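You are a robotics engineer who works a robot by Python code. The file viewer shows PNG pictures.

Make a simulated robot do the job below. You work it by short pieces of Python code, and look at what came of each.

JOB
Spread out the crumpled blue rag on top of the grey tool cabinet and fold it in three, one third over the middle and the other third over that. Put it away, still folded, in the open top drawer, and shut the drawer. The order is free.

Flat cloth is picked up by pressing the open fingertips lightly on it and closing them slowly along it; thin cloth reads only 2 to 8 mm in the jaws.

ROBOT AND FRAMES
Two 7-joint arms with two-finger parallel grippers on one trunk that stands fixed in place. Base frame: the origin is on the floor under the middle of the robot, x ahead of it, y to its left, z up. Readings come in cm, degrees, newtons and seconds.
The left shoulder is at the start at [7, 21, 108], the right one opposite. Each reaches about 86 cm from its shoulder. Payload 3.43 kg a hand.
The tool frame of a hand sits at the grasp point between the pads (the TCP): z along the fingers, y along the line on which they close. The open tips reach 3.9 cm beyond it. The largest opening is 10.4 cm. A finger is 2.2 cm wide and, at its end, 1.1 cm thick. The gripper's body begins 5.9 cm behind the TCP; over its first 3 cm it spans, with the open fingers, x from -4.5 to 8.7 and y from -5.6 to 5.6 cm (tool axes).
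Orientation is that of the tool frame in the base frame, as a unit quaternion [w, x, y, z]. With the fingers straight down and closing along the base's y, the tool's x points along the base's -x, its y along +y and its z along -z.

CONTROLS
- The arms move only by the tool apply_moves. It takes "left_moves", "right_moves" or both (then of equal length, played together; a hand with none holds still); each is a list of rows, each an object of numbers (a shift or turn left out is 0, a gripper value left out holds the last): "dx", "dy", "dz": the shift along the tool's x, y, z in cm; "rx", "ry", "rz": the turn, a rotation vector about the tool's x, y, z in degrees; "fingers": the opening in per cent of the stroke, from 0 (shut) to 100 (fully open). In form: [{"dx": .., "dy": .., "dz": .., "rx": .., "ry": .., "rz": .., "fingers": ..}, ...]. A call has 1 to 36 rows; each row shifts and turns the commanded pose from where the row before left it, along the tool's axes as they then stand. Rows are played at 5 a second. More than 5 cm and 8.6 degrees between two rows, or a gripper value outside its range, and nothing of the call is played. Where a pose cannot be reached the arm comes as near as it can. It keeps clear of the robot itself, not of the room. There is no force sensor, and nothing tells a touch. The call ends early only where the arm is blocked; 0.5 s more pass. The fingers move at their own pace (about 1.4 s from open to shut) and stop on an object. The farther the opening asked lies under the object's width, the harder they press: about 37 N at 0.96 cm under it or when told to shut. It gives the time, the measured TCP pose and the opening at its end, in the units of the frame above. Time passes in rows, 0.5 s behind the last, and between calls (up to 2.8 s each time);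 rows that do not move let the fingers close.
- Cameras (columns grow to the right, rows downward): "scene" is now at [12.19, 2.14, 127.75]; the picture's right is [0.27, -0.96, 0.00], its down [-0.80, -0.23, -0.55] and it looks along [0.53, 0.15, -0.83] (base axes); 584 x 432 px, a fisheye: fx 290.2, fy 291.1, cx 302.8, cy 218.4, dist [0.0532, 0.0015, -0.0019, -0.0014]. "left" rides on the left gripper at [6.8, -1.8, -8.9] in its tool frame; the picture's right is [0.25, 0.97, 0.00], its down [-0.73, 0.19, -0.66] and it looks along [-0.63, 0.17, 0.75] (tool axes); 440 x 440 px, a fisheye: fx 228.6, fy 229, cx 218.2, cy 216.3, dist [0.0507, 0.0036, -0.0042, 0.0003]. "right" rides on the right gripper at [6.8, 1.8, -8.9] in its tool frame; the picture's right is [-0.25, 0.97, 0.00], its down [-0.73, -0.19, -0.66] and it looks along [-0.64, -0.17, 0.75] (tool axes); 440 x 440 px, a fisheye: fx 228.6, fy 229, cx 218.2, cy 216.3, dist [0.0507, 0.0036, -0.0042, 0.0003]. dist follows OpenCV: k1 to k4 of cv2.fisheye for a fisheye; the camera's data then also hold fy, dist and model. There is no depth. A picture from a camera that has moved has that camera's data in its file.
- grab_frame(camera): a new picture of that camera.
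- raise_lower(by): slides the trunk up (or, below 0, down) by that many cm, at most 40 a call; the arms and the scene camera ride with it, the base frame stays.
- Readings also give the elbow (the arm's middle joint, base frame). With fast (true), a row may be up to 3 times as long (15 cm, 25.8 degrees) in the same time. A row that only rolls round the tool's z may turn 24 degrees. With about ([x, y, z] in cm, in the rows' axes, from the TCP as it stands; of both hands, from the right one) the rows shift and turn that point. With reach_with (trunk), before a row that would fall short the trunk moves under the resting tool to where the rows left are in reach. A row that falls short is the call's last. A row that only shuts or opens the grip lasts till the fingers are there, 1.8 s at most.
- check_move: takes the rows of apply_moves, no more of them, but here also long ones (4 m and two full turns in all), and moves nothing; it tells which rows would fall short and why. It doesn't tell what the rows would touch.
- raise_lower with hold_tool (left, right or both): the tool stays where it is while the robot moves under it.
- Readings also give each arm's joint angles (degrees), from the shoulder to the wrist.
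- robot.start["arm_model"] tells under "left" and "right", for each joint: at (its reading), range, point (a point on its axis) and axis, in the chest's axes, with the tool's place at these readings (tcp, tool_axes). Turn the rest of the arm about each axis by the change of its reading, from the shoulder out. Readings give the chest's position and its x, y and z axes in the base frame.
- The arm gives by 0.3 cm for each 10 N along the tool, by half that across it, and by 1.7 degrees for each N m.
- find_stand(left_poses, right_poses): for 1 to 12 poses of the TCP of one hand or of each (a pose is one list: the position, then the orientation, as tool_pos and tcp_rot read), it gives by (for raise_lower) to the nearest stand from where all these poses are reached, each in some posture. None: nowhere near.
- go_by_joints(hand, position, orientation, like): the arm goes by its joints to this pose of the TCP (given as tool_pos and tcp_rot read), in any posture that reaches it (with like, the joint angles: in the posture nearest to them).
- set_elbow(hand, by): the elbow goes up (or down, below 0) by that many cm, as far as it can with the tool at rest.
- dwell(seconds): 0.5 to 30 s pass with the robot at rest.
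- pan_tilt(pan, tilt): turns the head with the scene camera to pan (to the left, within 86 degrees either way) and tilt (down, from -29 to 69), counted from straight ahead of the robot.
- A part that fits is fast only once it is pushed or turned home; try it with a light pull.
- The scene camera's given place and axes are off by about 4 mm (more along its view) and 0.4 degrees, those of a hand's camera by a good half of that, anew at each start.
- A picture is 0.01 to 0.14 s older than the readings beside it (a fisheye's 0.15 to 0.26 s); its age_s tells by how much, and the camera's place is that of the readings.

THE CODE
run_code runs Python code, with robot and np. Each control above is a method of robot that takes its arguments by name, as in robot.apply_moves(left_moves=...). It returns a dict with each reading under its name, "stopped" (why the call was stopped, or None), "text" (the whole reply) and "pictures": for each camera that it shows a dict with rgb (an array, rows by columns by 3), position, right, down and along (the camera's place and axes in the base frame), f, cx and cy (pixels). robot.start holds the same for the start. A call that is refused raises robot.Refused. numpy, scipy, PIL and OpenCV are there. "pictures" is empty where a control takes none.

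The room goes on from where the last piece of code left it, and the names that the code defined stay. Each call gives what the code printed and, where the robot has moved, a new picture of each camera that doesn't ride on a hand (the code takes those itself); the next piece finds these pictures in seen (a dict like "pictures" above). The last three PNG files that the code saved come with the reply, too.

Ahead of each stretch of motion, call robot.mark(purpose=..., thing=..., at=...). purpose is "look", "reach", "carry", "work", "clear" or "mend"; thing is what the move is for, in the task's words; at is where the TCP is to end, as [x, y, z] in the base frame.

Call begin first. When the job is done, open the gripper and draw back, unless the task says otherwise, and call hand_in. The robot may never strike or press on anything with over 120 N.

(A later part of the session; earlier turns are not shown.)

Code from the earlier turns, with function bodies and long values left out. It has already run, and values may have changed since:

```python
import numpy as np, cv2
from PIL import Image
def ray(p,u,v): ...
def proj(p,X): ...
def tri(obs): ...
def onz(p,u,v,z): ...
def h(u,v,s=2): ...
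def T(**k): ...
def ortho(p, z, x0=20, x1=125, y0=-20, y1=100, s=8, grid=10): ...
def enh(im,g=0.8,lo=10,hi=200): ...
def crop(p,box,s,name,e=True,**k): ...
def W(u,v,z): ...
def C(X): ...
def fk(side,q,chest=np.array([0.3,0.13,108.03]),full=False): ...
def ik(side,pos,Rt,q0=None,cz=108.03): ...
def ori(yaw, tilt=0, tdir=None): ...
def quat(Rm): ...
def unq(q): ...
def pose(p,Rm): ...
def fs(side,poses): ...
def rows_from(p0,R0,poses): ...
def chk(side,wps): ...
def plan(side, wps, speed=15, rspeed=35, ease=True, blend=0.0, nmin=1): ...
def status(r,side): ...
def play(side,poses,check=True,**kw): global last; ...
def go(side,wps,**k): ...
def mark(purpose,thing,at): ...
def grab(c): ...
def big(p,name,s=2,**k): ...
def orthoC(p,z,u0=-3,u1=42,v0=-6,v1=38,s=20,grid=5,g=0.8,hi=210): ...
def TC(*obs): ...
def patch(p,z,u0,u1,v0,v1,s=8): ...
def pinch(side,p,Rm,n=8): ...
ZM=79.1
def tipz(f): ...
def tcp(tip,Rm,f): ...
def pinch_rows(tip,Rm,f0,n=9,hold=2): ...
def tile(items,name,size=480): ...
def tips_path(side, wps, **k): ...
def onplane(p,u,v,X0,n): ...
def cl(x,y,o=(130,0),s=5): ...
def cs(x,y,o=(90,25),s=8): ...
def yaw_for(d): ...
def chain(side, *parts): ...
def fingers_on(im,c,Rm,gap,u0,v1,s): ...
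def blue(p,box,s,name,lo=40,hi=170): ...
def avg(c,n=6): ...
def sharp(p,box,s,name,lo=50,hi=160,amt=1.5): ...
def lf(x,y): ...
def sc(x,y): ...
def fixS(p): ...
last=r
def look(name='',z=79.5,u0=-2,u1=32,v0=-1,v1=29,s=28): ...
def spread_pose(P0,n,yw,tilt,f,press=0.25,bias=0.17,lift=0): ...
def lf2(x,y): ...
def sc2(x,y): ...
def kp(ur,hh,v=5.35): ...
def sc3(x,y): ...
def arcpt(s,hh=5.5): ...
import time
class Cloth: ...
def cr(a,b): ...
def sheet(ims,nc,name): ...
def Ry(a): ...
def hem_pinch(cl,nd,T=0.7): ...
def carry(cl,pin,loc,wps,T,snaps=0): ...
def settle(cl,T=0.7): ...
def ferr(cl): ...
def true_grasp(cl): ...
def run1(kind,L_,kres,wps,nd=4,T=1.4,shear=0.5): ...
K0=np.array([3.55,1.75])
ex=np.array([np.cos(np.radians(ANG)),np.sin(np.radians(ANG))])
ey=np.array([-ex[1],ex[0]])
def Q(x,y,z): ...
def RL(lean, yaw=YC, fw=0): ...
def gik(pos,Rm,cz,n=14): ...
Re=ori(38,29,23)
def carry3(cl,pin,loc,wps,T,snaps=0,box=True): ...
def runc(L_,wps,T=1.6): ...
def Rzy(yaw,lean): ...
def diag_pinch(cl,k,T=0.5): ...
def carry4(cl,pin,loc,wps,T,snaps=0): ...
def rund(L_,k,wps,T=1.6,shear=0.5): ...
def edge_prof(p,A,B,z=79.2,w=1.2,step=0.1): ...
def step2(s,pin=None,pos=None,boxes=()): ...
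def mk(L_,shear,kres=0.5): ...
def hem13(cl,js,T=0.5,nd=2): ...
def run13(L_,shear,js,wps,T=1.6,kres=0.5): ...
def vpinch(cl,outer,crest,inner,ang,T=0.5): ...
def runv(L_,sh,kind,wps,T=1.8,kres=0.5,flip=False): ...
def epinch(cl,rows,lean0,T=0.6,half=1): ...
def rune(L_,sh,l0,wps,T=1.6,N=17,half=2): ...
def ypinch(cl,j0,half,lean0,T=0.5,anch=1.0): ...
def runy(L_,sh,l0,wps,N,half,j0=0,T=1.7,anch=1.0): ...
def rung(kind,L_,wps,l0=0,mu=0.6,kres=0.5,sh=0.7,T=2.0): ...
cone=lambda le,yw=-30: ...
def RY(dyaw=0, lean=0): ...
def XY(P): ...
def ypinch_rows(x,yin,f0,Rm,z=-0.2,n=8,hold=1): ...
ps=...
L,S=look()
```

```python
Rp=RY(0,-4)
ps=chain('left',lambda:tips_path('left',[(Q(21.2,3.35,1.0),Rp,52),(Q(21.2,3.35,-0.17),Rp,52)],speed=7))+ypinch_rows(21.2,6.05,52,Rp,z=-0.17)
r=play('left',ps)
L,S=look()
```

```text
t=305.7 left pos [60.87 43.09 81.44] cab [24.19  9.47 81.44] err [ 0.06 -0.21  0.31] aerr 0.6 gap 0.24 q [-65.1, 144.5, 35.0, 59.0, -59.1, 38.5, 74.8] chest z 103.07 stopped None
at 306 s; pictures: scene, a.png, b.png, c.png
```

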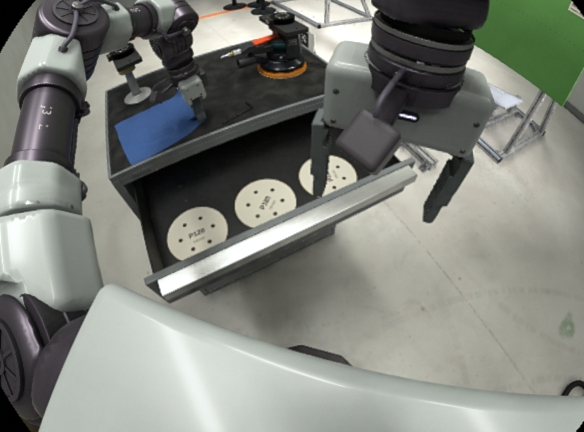

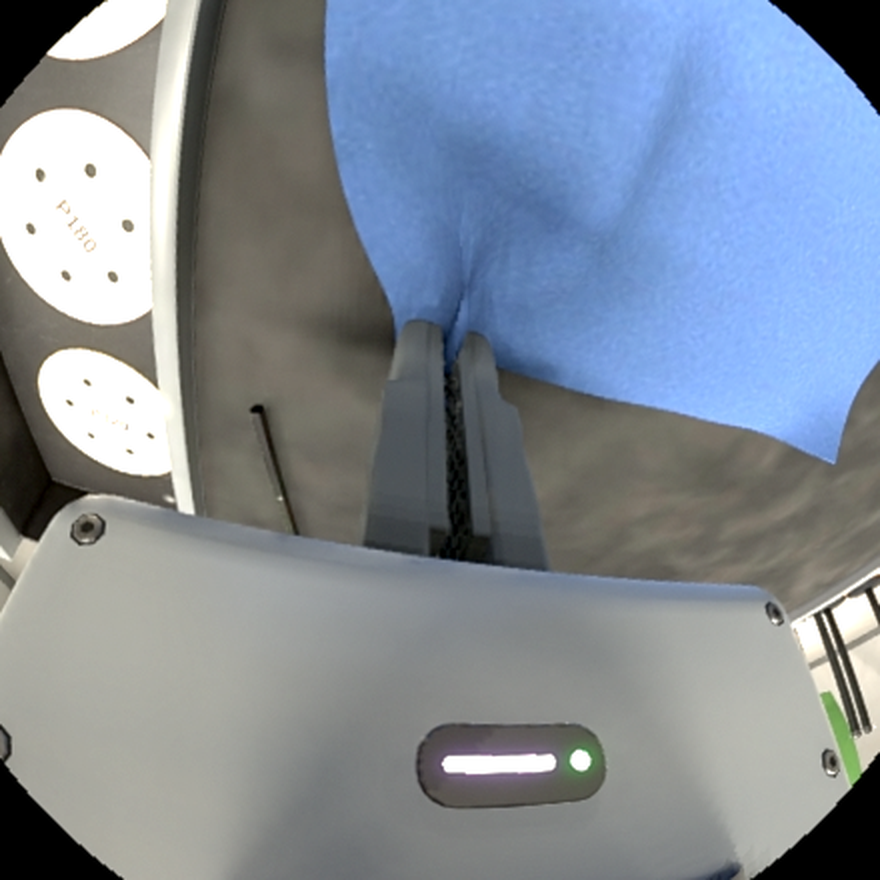

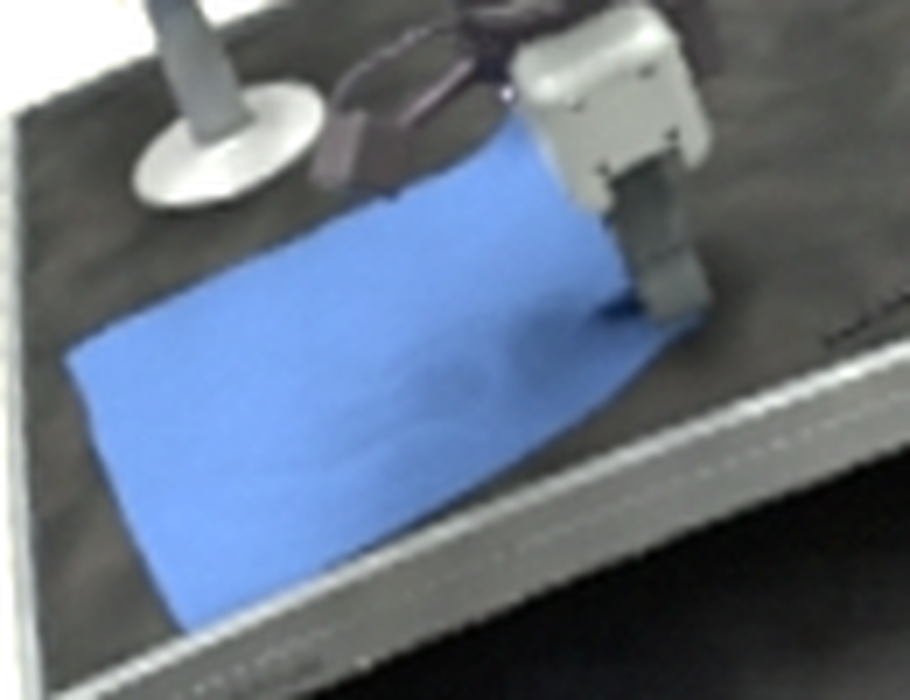

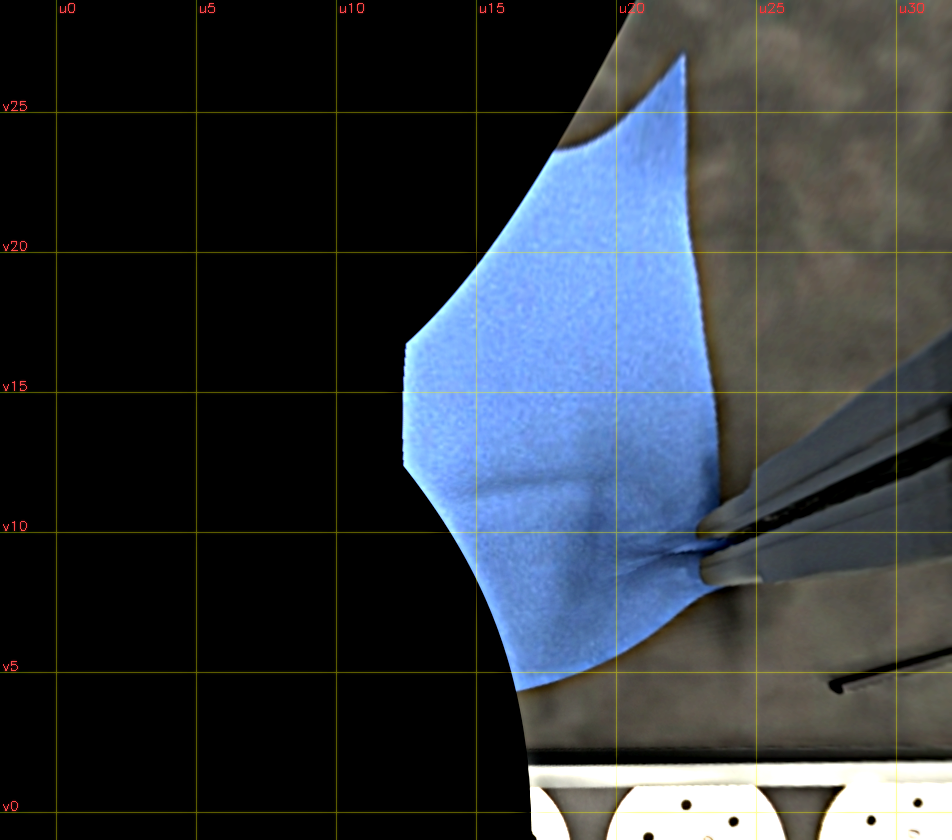

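```python
mark('work','blue rag: fold the right third over the middle',tcp(Q(8.5,5.3,2),RY(30,-33),0))
def fp(wps,**k): return tips_path('left',[(Q(x,y,z),RY(a,le),0) for x,y,z,a,le in wps],**k)
r=play('left',fp([(20.4,7.3,3.7,0,-15),(17.2,10,6.8,5,-27),(12.5,11.5,6,18,-35)],speed=9,rspeed=25,blend=1.5))
L,S=look()
```

```text
t=308.4 left pos [56.9  53.66 86.95] cab [13.85 14.01 86.95] err [-0.05 -0.18  0.04] aerr 0.6 gap 0.24 q [-55.3, 115.3, 43.5, 62.9, -51.1, 41.5, 77.5] chest z 102.98 stopped None
at 308 s; pictures: scene, a.png, b.png, c.png
```

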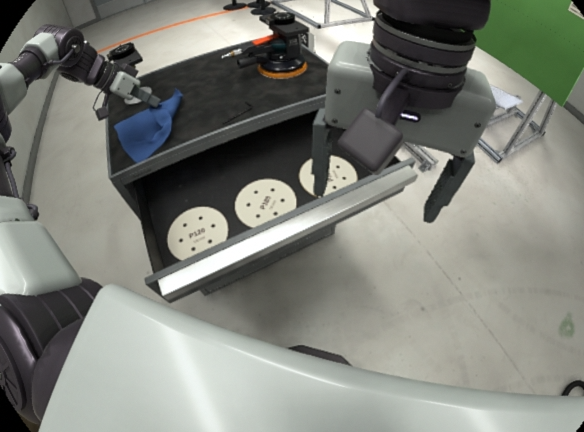

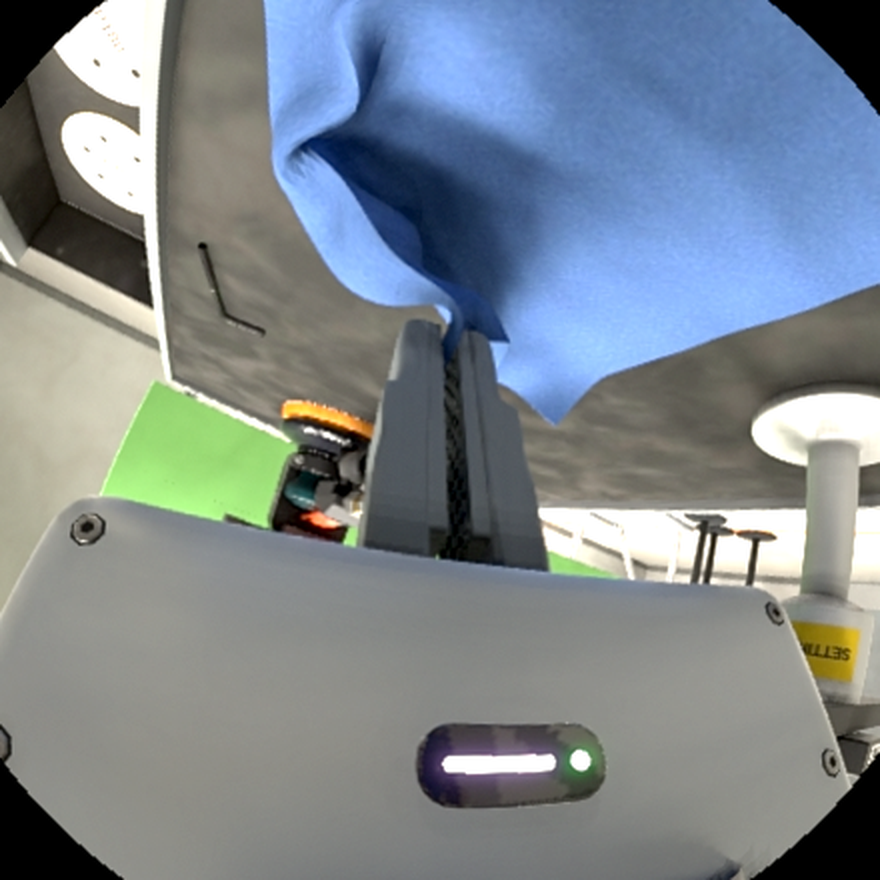

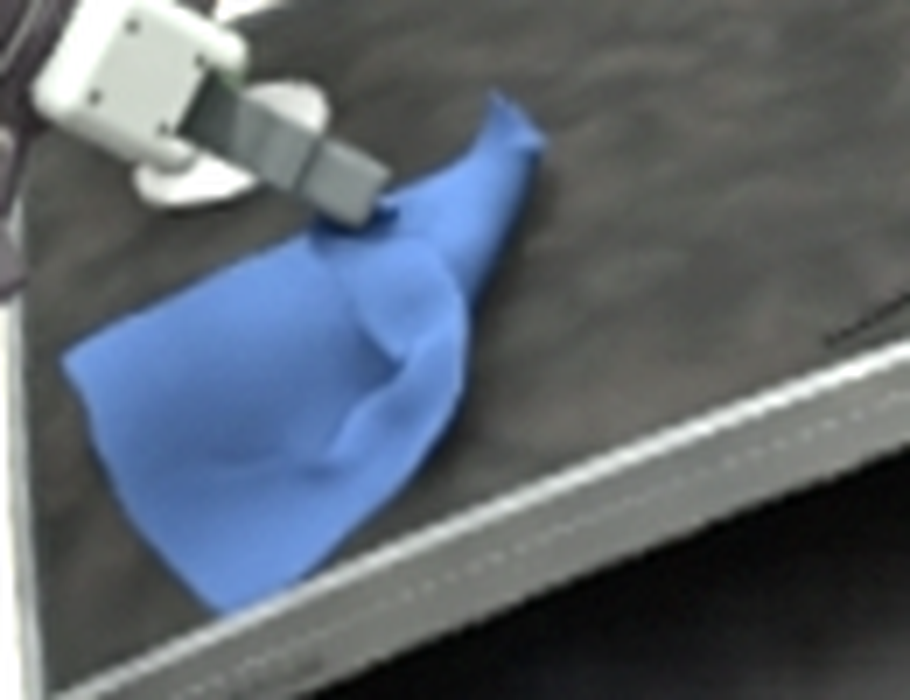

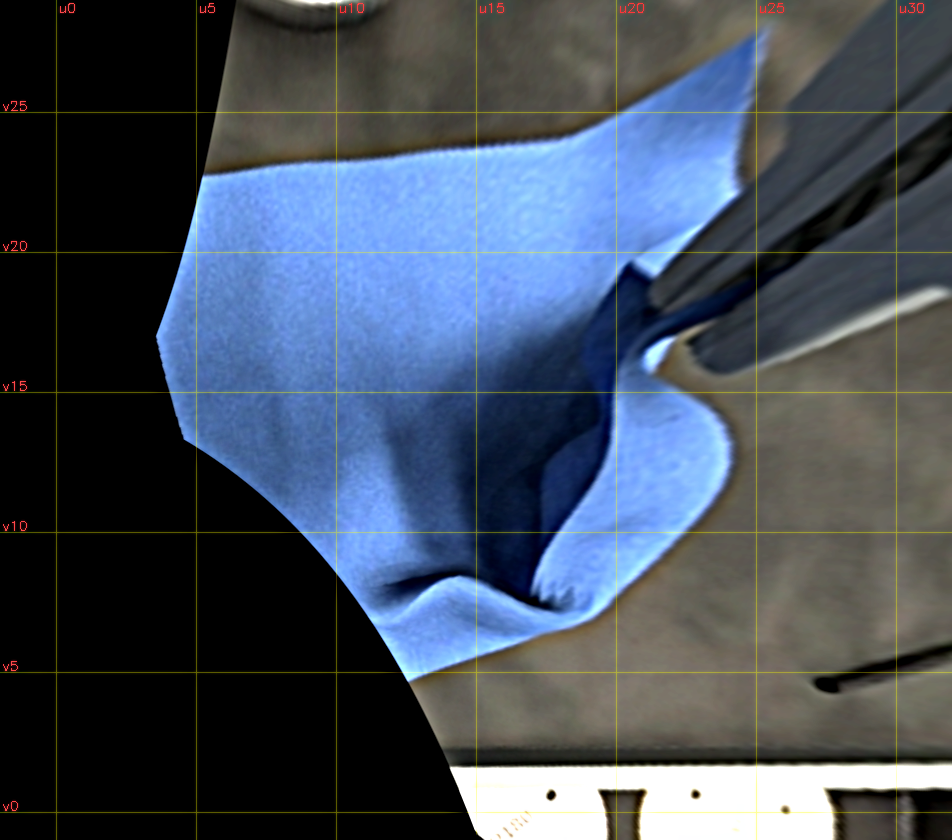

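```python
L1=avg('left',8); S1=avg('scene',10)
crop(L1,(120,0,300,220),5,'z0.png',lo=0,hi=170,g=0.8)
im=np.array(Image.fromarray(S1['rgb'].astype(np.uint8)).crop((108,82,198,168)).resize((990,946),Image.LANCZOS)).astype(np.float32)
g=im[...,2]; g=g+1.5*(cv2.GaussianBlur(g,(0,0),3)-cv2.GaussianBlur(g,(0,0),16)); Image.fromarray(np.clip((g-20)*1.9,0,255).astype(np.uint8)).save('z1.png')
orthoC(fixS(S1),79.2,u0=-2,u1=32,v0=-1,v1=29,s=28,hi=150,g=1).save('z2.png')
```

```text
at 308 s; pictures: z0.png, z1.png, z2.png
```

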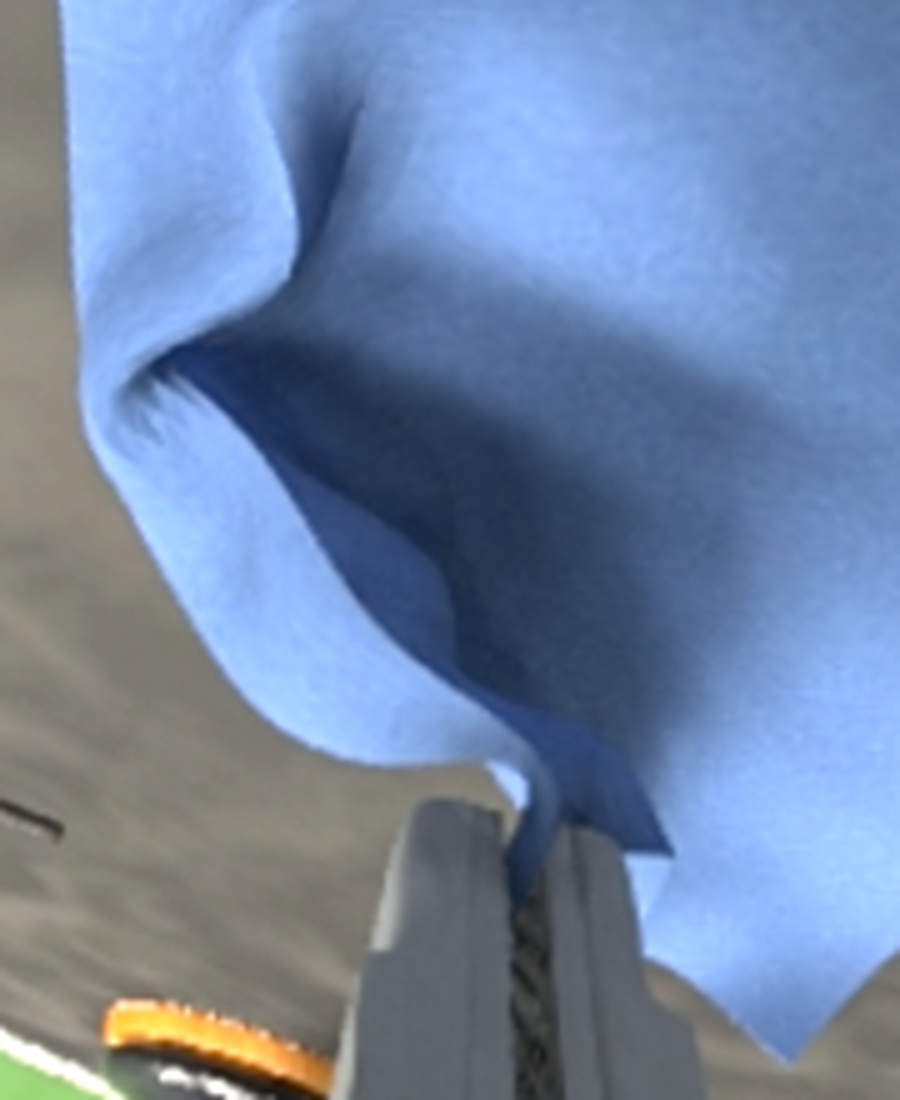

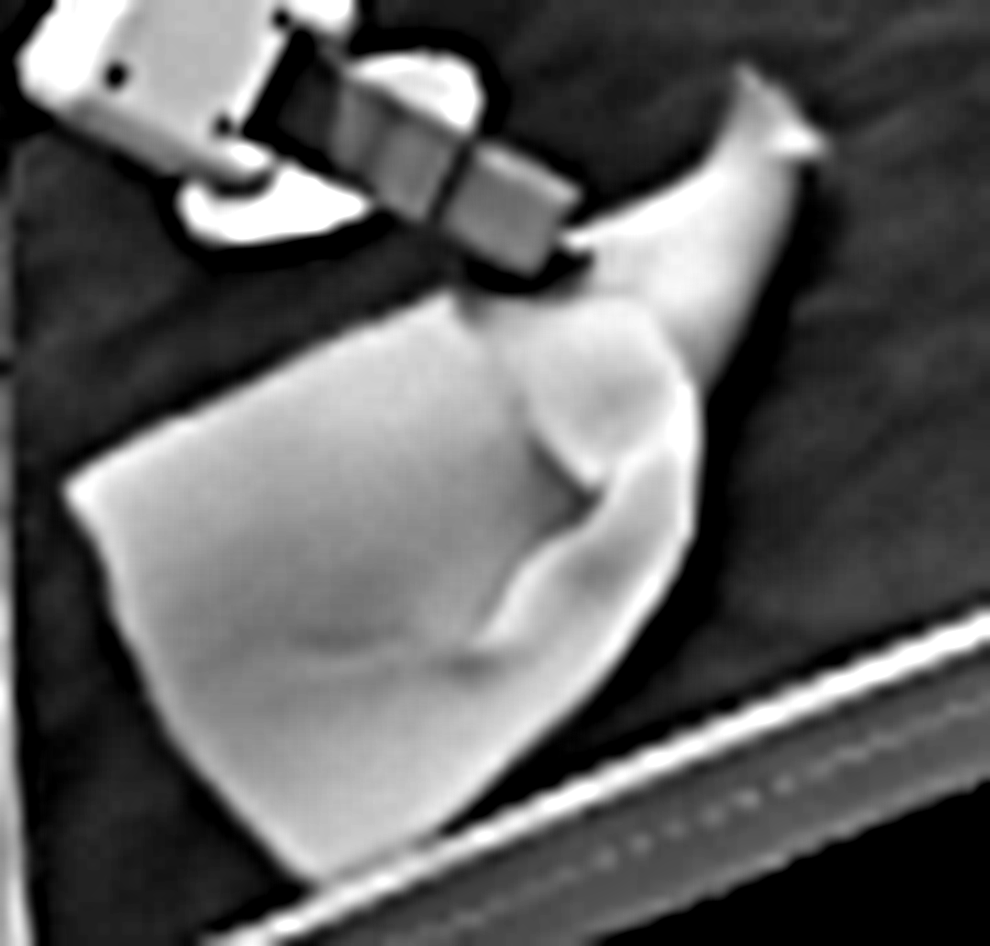

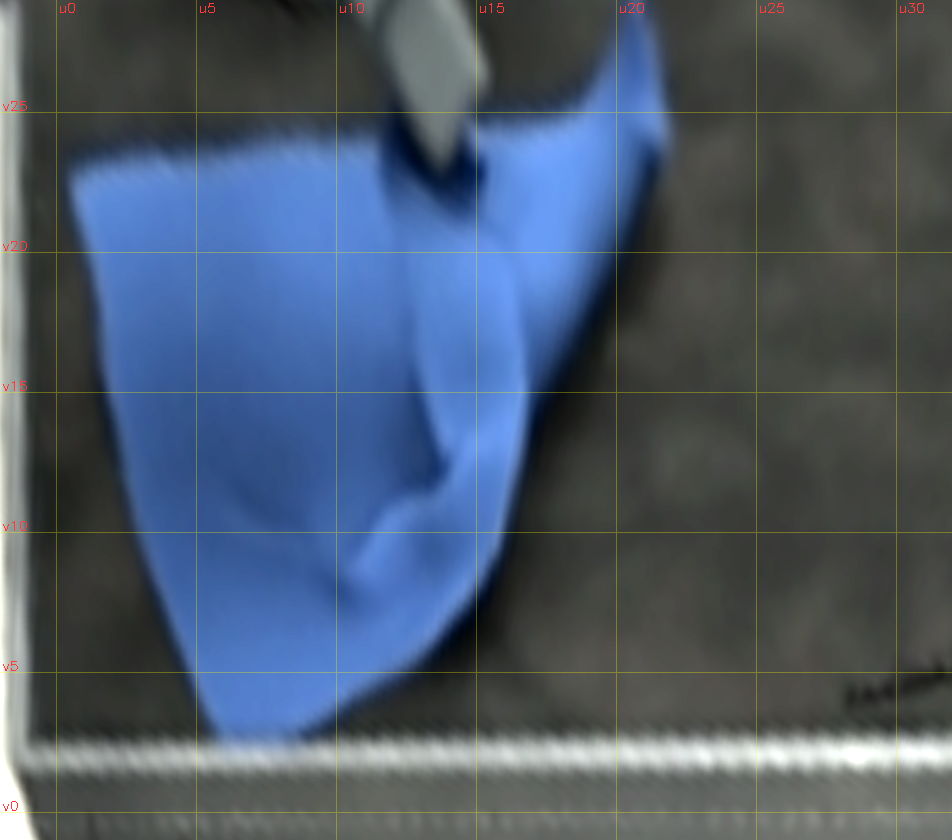

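```python
import copy
Cloth.comp=1.0
def step3(s,pin=None,pos=None,boxes=()):
    if s.comp!=1.0:
        if not hasattr(s,'k0'): s.k0=s.k.copy()
        d=s.D@s.x; s.k=np.where((d*d).sum(1)<s.l0**2,s.k0*s.comp,s.k0)
    step2(s,pin,pos,boxes)
Cloth.step=step3
def mir(im): return im.transpose(Image.FLIP_LEFT_RIGHT)
done=[(0.8,7.3,3.7,0,11),(4,10,6.8,-5,23),(8.7,11.5,6,-18,31)]
def state(L_,sh,comp,kres=0.5,N=17,half=2,mu=0.6):
    cl=Cloth(N=N,L=L_,kres=kres,shear=sh,dt=7e-4,mu=mu); cl.k*=0.35; cl.comp=comp
    pin,loc,o=ypinch(cl,0,half,0); a=mir(cl.draw()); k4=cl.x[(N-1)*N,0]
    carry4(cl,pin,loc,[(o[0],o[1],0,0,0)]+[(w[0],w[1]-0.7)+w[2:] for w in done],1.0)
    return cl,pin,loc,[a,mir(cl.draw()),mir(cl.draw(az=-15,el=40))],(21-k4,21-cl.x[(N-1)*N,0])
t0=time.time(); out=[]; ST={}
for key in [(1.4,0.7,1),(1.0,0.7,1),(1.0,0.1,1),(1.3,0.1,1),(1.0,0.02,1),(1.3,0.02,1),(1.0,0.7,0.05),(1.3,0.7,0.05),(1.0,0.2,0.05),(1.3,0.2,0.05),(1.0,0.7,0.01),(1.3,0.7,0.01)]:
    cl_,pin,loc,ims,k4=state(*key); ST[key]=(cl_,pin,loc); out+=[i.resize((200,200)) for i in ims]; print(key,np.round(k4,1),round(time.time()-t0))
sheet(out,6,'s0.png')
```

```text
(1.4, 0.7, 1) [0.2 0.3] 2
(1.0, 0.7, 1) [0.2 0.2] 4
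(1.0, 0.1, 1) [0.5 0.4] 5
(1.3, 0.1, 1) [0.6 0.6] 7
(1.0, 0.02, 1) [0.9 1.7] 9
(1.3, 0.02, 1) [1.  1.9] 11
(1.0, 0.7, 0.05) [0.5 1. ] 13
(1.3, 0.7, 0.05) [0.5 1.1] 15
(1.0, 0.2, 0.05) [0.6 1.2] 17
(1.3, 0.2, 0.05) [0.6 1.3] 18
(1.0, 0.7, 0.01) [0.6 1.3] 20
(1.3, 0.7, 0.01) [0.6 1.4] 22
at 308 s; pictures: s0.png
```

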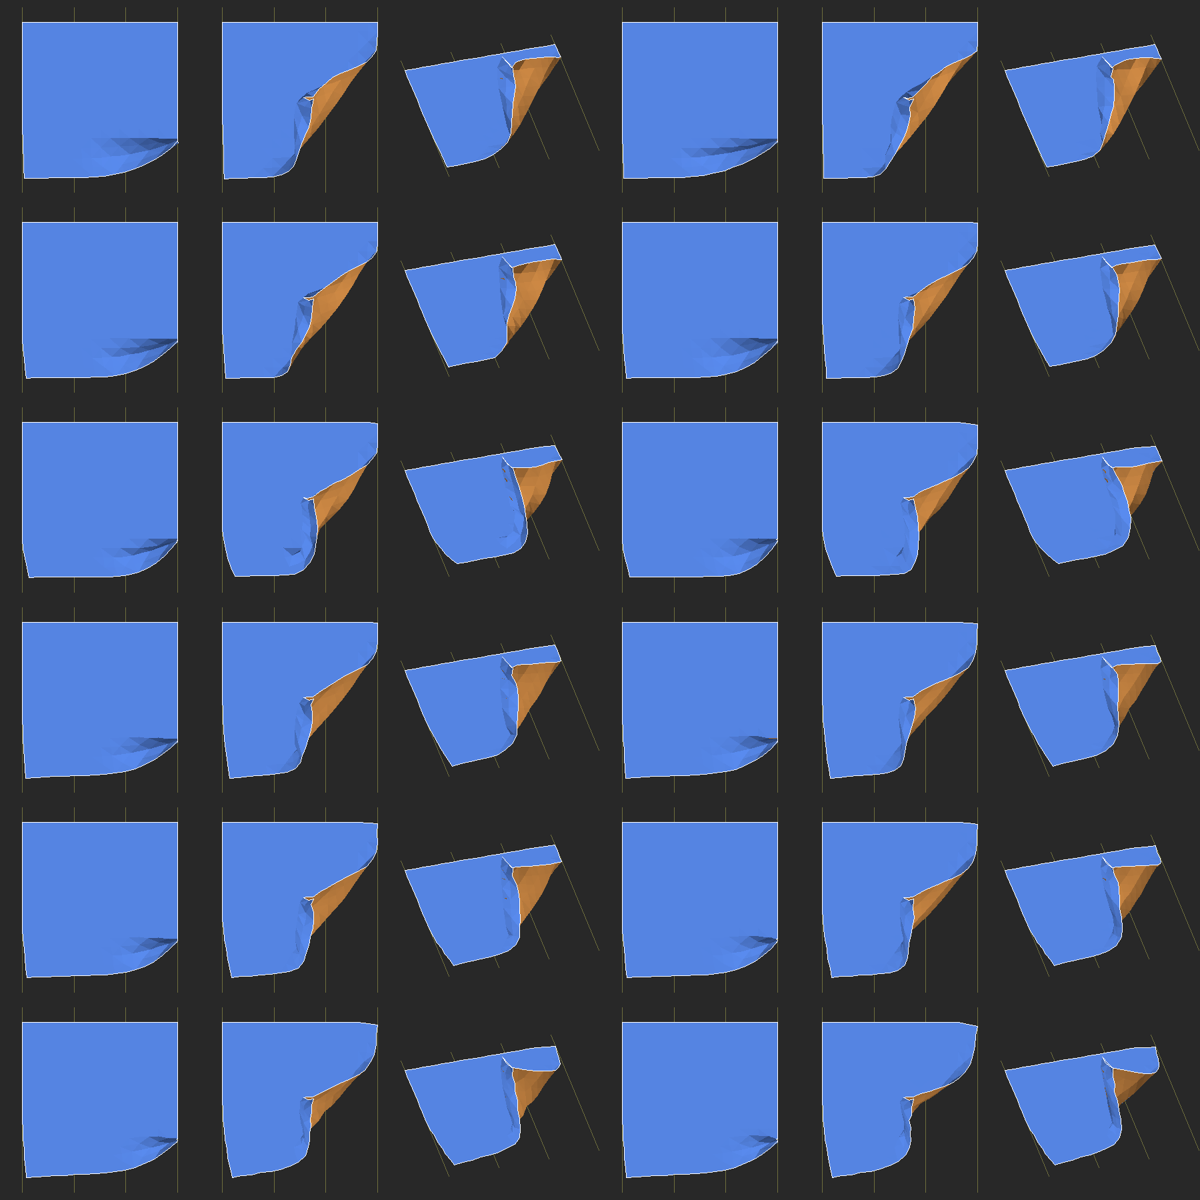

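```python
def cont(key,wps,T=1.0,start=(8.7,10.8,6,-18,31)):
    cl,pin,loc=ST[key]; cl=copy.deepcopy(cl)
    carry4(cl,pin,loc,[start]+[(w[0],w[1]-0.7)+tuple(w[2:]) for w in wps],T); a=mir(cl.draw()); settle(cl,0.7); return [a,mir(cl.draw())],ferr(cl)
t0=time.time()
for key in [(1.5,0.03,1,0.4,17,2,0.4),(1.2,0.05,0.3,0.4,17,2,0.4)]:
    cl_,pin,loc,ims,k4=state(*key); ST[key]=(cl_,pin,loc); print(key,np.round(k4,1))
keys=[(1.3,0.02,1),(1.0,0.2,0.05),(1.5,0.03,1,0.4,17,2,0.4),(1.2,0.05,0.3,0.4,17,2,0.4)]
cands={'A':[(12.5,10.3,3.5,-30,33),(13,5,2,-30,33)],
       'B':[(11,6,6,0,45),(13,3.5,4,10,45),(13.5,5,3,10,45)],
       'C':[(10,2,6,0,45),(13,1.5,4,0,45),(13.5,5,3,0,45)],
       'D':[(12.5,10.3,3.5,-30,33),(13.5,2.5,2.5,-10,40)]}
out=[]
for nm,w in cands.items():
    for key in keys:
        ims,e=cont(key,w); out+=[i.resize((220,220)) for i in ims]; print(nm,key[:3],e,round(time.time()-t0))
sheet(out,8,'s0.png')
```

```text
(1.5, 0.03, 1, 0.4, 17, 2, 0.4) [1.1 1.3]
(1.2, 0.05, 0.3, 0.4, 17, 2, 0.4) [1.  1.7]
A (1.3, 0.02, 1) mean 2.45 max 5.70 edge x [15.1 14.  11.7  9.5  8.3] zmax 1.44 base shift -0.00 8
A (1.0, 0.2, 0.05) mean 2.32 max 4.10 edge x [17.1 15.3 13.  11.1 10.1] zmax 1.12 base shift -0.00 12
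A (1.5, 0.03, 1) mean 2.30 max 5.61 edge x [14.  13.1 11.4  9.5  8.4] zmax 1.69 base shift -0.00 14
A (1.2, 0.05, 0.3) mean 2.27 max 5.01 edge x [16.  14.5 12.2 10.3  9. ] zmax 1.36 base shift -0.00 17
B (1.3, 0.02, 1) mean 3.59 max 8.70 edge x [16.  14.  10.7  7.6  5.3] zmax 1.55 base shift -0.00 19
B (1.0, 0.2, 0.05) mean 4.94 max 13.90 edge x [15.8 13.2  9.   5.2  2.1] zmax 1.36 base shift -0.00 22
B (1.5, 0.03, 1) mean 2.15 max 4.33 edge x [16.1 14.6 12.5 10.8  9.8] zmax 1.63 base shift 0.02 24
B (1.2, 0.05, 0.3) mean 3.07 max 7.24 edge x [16.9 14.9 12.3  9.   6.8] zmax 2.18 base shift 0.08 27
C (1.3, 0.02, 1) mean 4.70 max 13.96 edge x [15.5 12.8  8.1  3.1  0.7] zmax 1.85 base shift 0.16 29
C (1.0, 0.2, 0.05) mean 5.41 max 14.52 edge x [13.1 12.1  9.2  5.8  2.4] zmax 1.40 base shift -0.00 32
C (1.5, 0.03, 1) mean 4.17 max 10.59 edge x [16.2 13.2  9.5  6.1  3.4] zmax 1.76 base shift 0.27 34
C (1.2, 0.05, 0.3) mean 4.32 max 14.39 edge x [17.3 13.8  9.1  4.7  1.7] zmax 2.03 base shift 0.06 37
D (1.3, 0.02, 1) mean 1.39 max 2.49 edge x [14.2 14.  12.5 11.8 12.4] zmax 1.70 base shift -0.00 39
D (1.0, 0.2, 0.05) mean 1.65 max 2.67 edge x [16.6 15.7 14.2 13.2 13. ] zmax 1.06 base shift -0.00 43
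D (1.5, 0.03, 1) mean 1.28 max 2.17 edge x [14.  13.8 12.8 12.1 12.2] zmax 1.64 base shift -0.00 45
D (1.2, 0.05, 0.3) mean 1.84 max 3.60 edge x [15.2 14.9 13.2 11.4 10.7] zmax 1.24 base shift -0.00 48
at 308 s; pictures: s0.png
```

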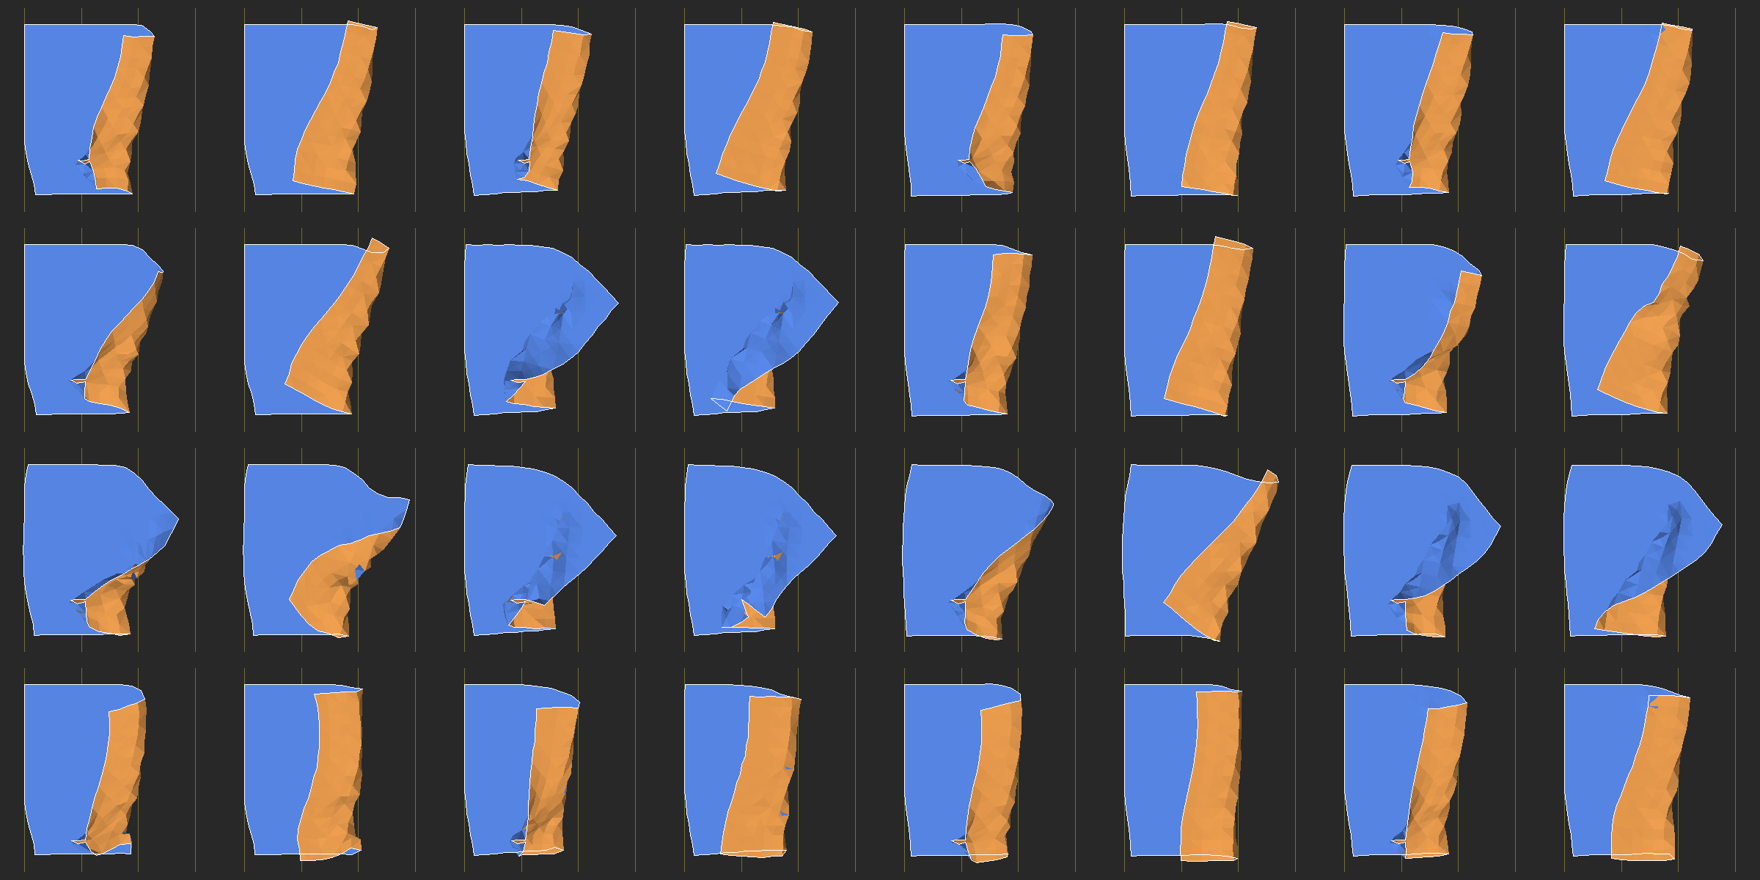

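```python
r=play('left',fp([(8.7,10.3,3.5,30,-33),(8.2,6.5,2.7,20,-36)],speed=8,rspeed=25,blend=1.2))
L,S=look()
def scv(S,name='c.png',box=(103,82,198,172)):
    im=np.array(Image.fromarray(S['rgb'].astype(np.uint8)).crop(box).resize(((box[2]-box[0])*10,(box[3]-box[1])*10),Image.LANCZOS)).astype(np.float32)
    g=im[...,2]; g=g+1.5*(cv2.GaussianBlur(g,(0,0),3)-cv2.GaussianBlur(g,(0,0),16)); Image.fromarray(np.clip((g-20)*1.9,0,255).astype(np.uint8)).save(name)
S=avg('scene',8); scv(S,'b.png'); orthoC(fixS(S),79.6,u0=-2,u1=32,v0=-1,v1=29,s=28,hi=150,g=1).save('c.png')
```

```text
t=310.3 left pos [50.39 52.72 83.53] cab [ 9.98  8.69 83.53] err [-0.01 -0.16 -0.06] aerr 0.7 gap 0.24 q [-44.3, 101.7, 37.8, 80.6, -52.8, 31.4, 79.2] chest z 103.08 stopped None
at 310 s; pictures: scene, a.png, b.png, c.png
```

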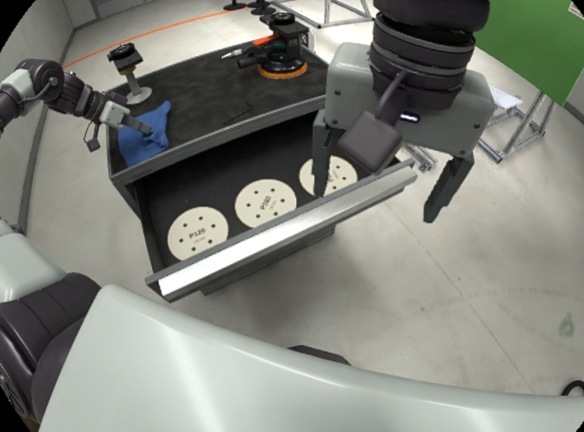

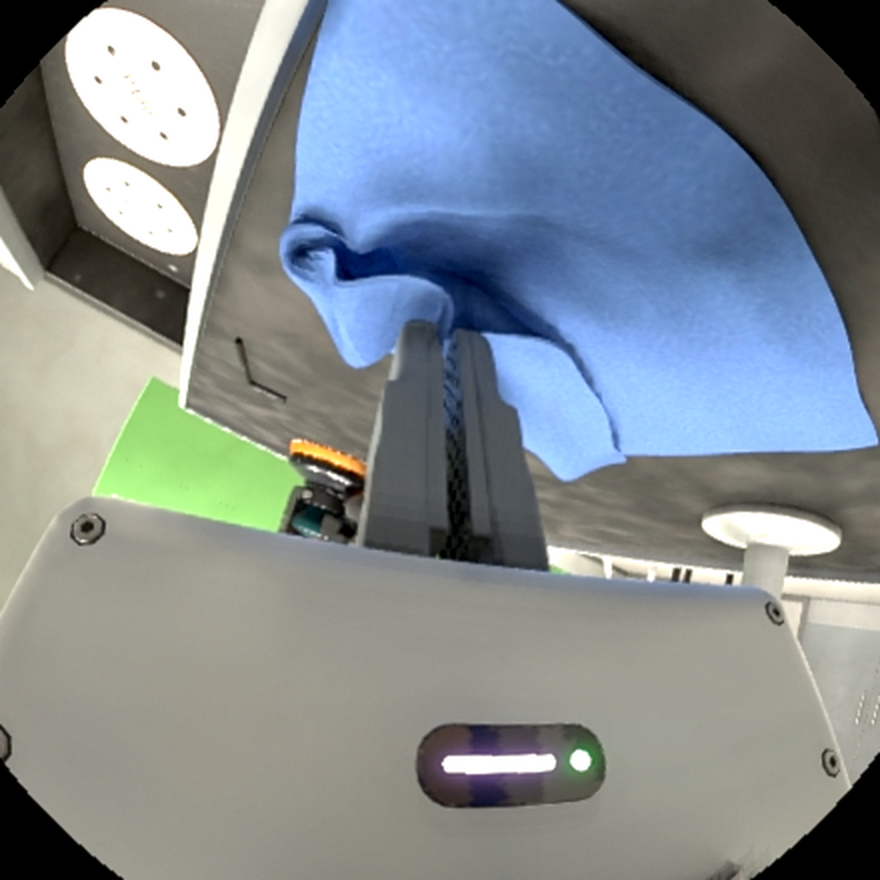

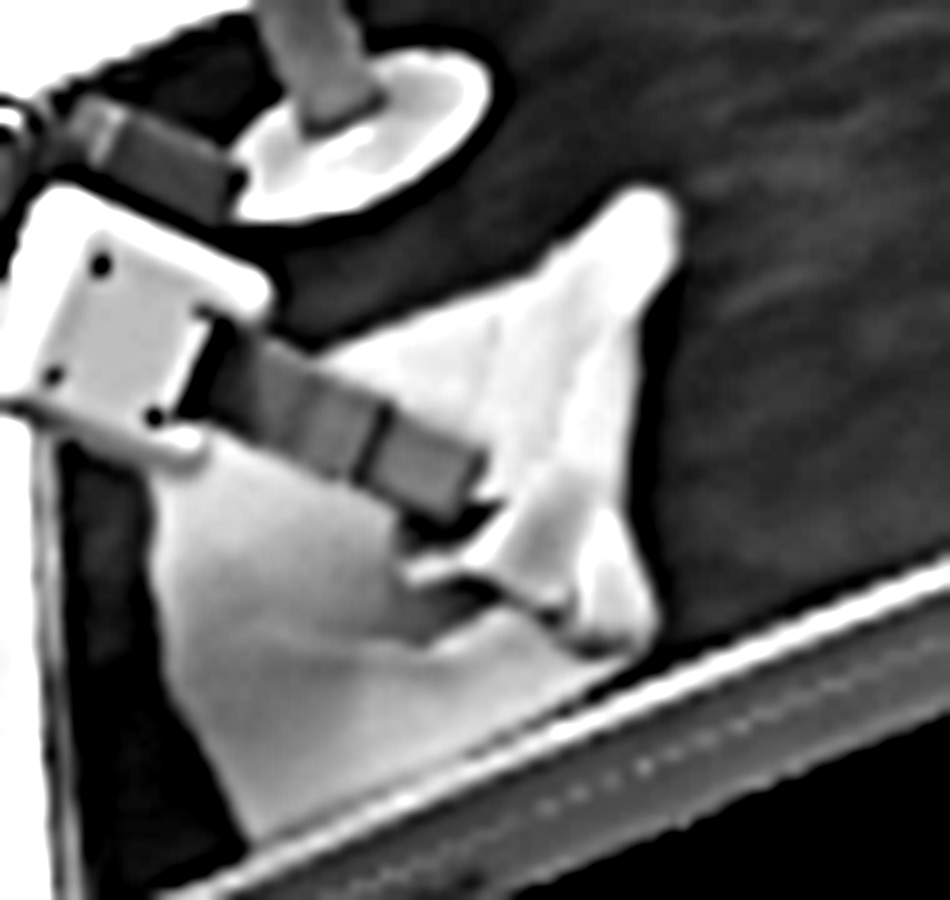

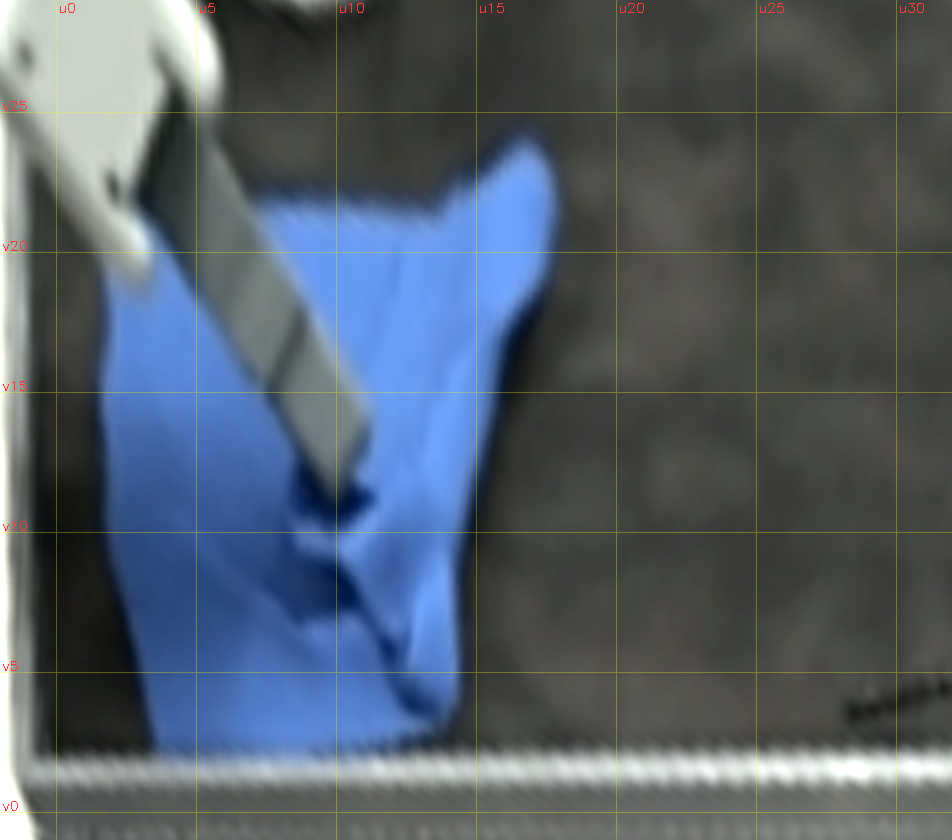

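```python
L2=avg('left',8); S2=avg('scene',10)
crop(L2,(120,70,340,260),4.5,'z0.png',lo=0,hi=170,g=0.8)
orthoC(L2,79.3,u0=-2,u1=24,v0=-1,v1=28,s=32,hi=170,g=1).save('z1.png')
for nm,px,z in (('K2',(625,460),79.5),('edge',(605,400),79.6),('edge',(570,350),80),('K1',(878,445),79.2),('back',(760,452),79.2),('back',(660,455),79.2),('left',(830,290),79.2),('left',(760,170),79.2),('left',(660,85),79.2),('left',(560,0),79.2),('front',(325,5),79.2),('front',(300,110),79.2),('front',(293,210),79.2)):
    P=onz(L2,*h(*px),z); print(nm,C(P).round(2),XY(P))
```

```text
Traceback (most recent call last):
  File "code129", line 3, in <module>
    crop(L2,(120,70,340,260),4.5,'z0.png',lo=0,hi=170,g=0.8)
    ~~~~^^^^^^^^^^^^^^^^^^^^^^^^^^^^^^^^^^^^^^^^^^^^^^^^^^^^
  File "code4", line 11, in crop
    im=Image.fromarray(a).crop(box); im=im.resize((im.width*s,im.height*s),Image.LANCZOS); im.save(name)
                                        ~~~~~~~~~^^^^^^^^^^^^^^^^^^^^^^^^^^^^^^^^^^^^^^^^
TypeError: 'float' object cannot be interpreted as an integer
at 310 s; pictures: none, as the robot has not moved
```

```python
crop(L2,(120,70,340,260),5,'z0.png',lo=0,hi=170,g=0.8)
orthoC(L2,79.3,u0=-2,u1=24,v0=-1,v1=28,s=32,hi=170,g=1).save('z1.png')
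for nm,px,z in (('K2',(625,460),79.5),('edge',(605,400),79.6),('edge',(570,350),80),('K1',(878,445),79.2),('back',(760,452),79.2),('back',(660,455),79.2),('left',(830,290),79.2),('left',(760,170),79.2),('left',(660,85),79.2),('left',(560,0),79.2),('front',(325,5),79.2),('front',(300,110),79.2),('front',(293,210),79.2)):
    P=onz(L2,*h(*px),z); print(nm,C(P).round(2),XY(P))
```

```text
K2 [13.59 21.09 79.5 ] [11.66 18.41]
edge [10.8  15.51 79.6 ] [ 8.4  13.09]
edge [ 9.42 11.95 80.  ] [6.72 9.66]
K1 [ 2.22 21.51 79.2 ] [ 0.36 19.8 ]
back [ 7.01 21.53 79.2 ] [ 5.13 19.41]
back [11.81 21.34 79.2 ] [ 9.9  18.81]
left [ 2.16 13.05 79.2 ] [-0.42 11.37]
left [ 2.37  9.35 79.2 ] [-0.53  7.68]
left [ 3.    6.96 79.2 ] [-0.1   5.24]
left [ 3.27  4.81 79.2 ] [-0.02  3.07]
front [ 6.17  1.65 79.2 ] [ 2.6  -0.32]
front [ 9.03  2.17 79.2 ] [ 5.5  -0.05]
front [12.86  3.23 79.2 ] [9.4  0.68]
at 310 s; pictures: z0.png, z1.png
```

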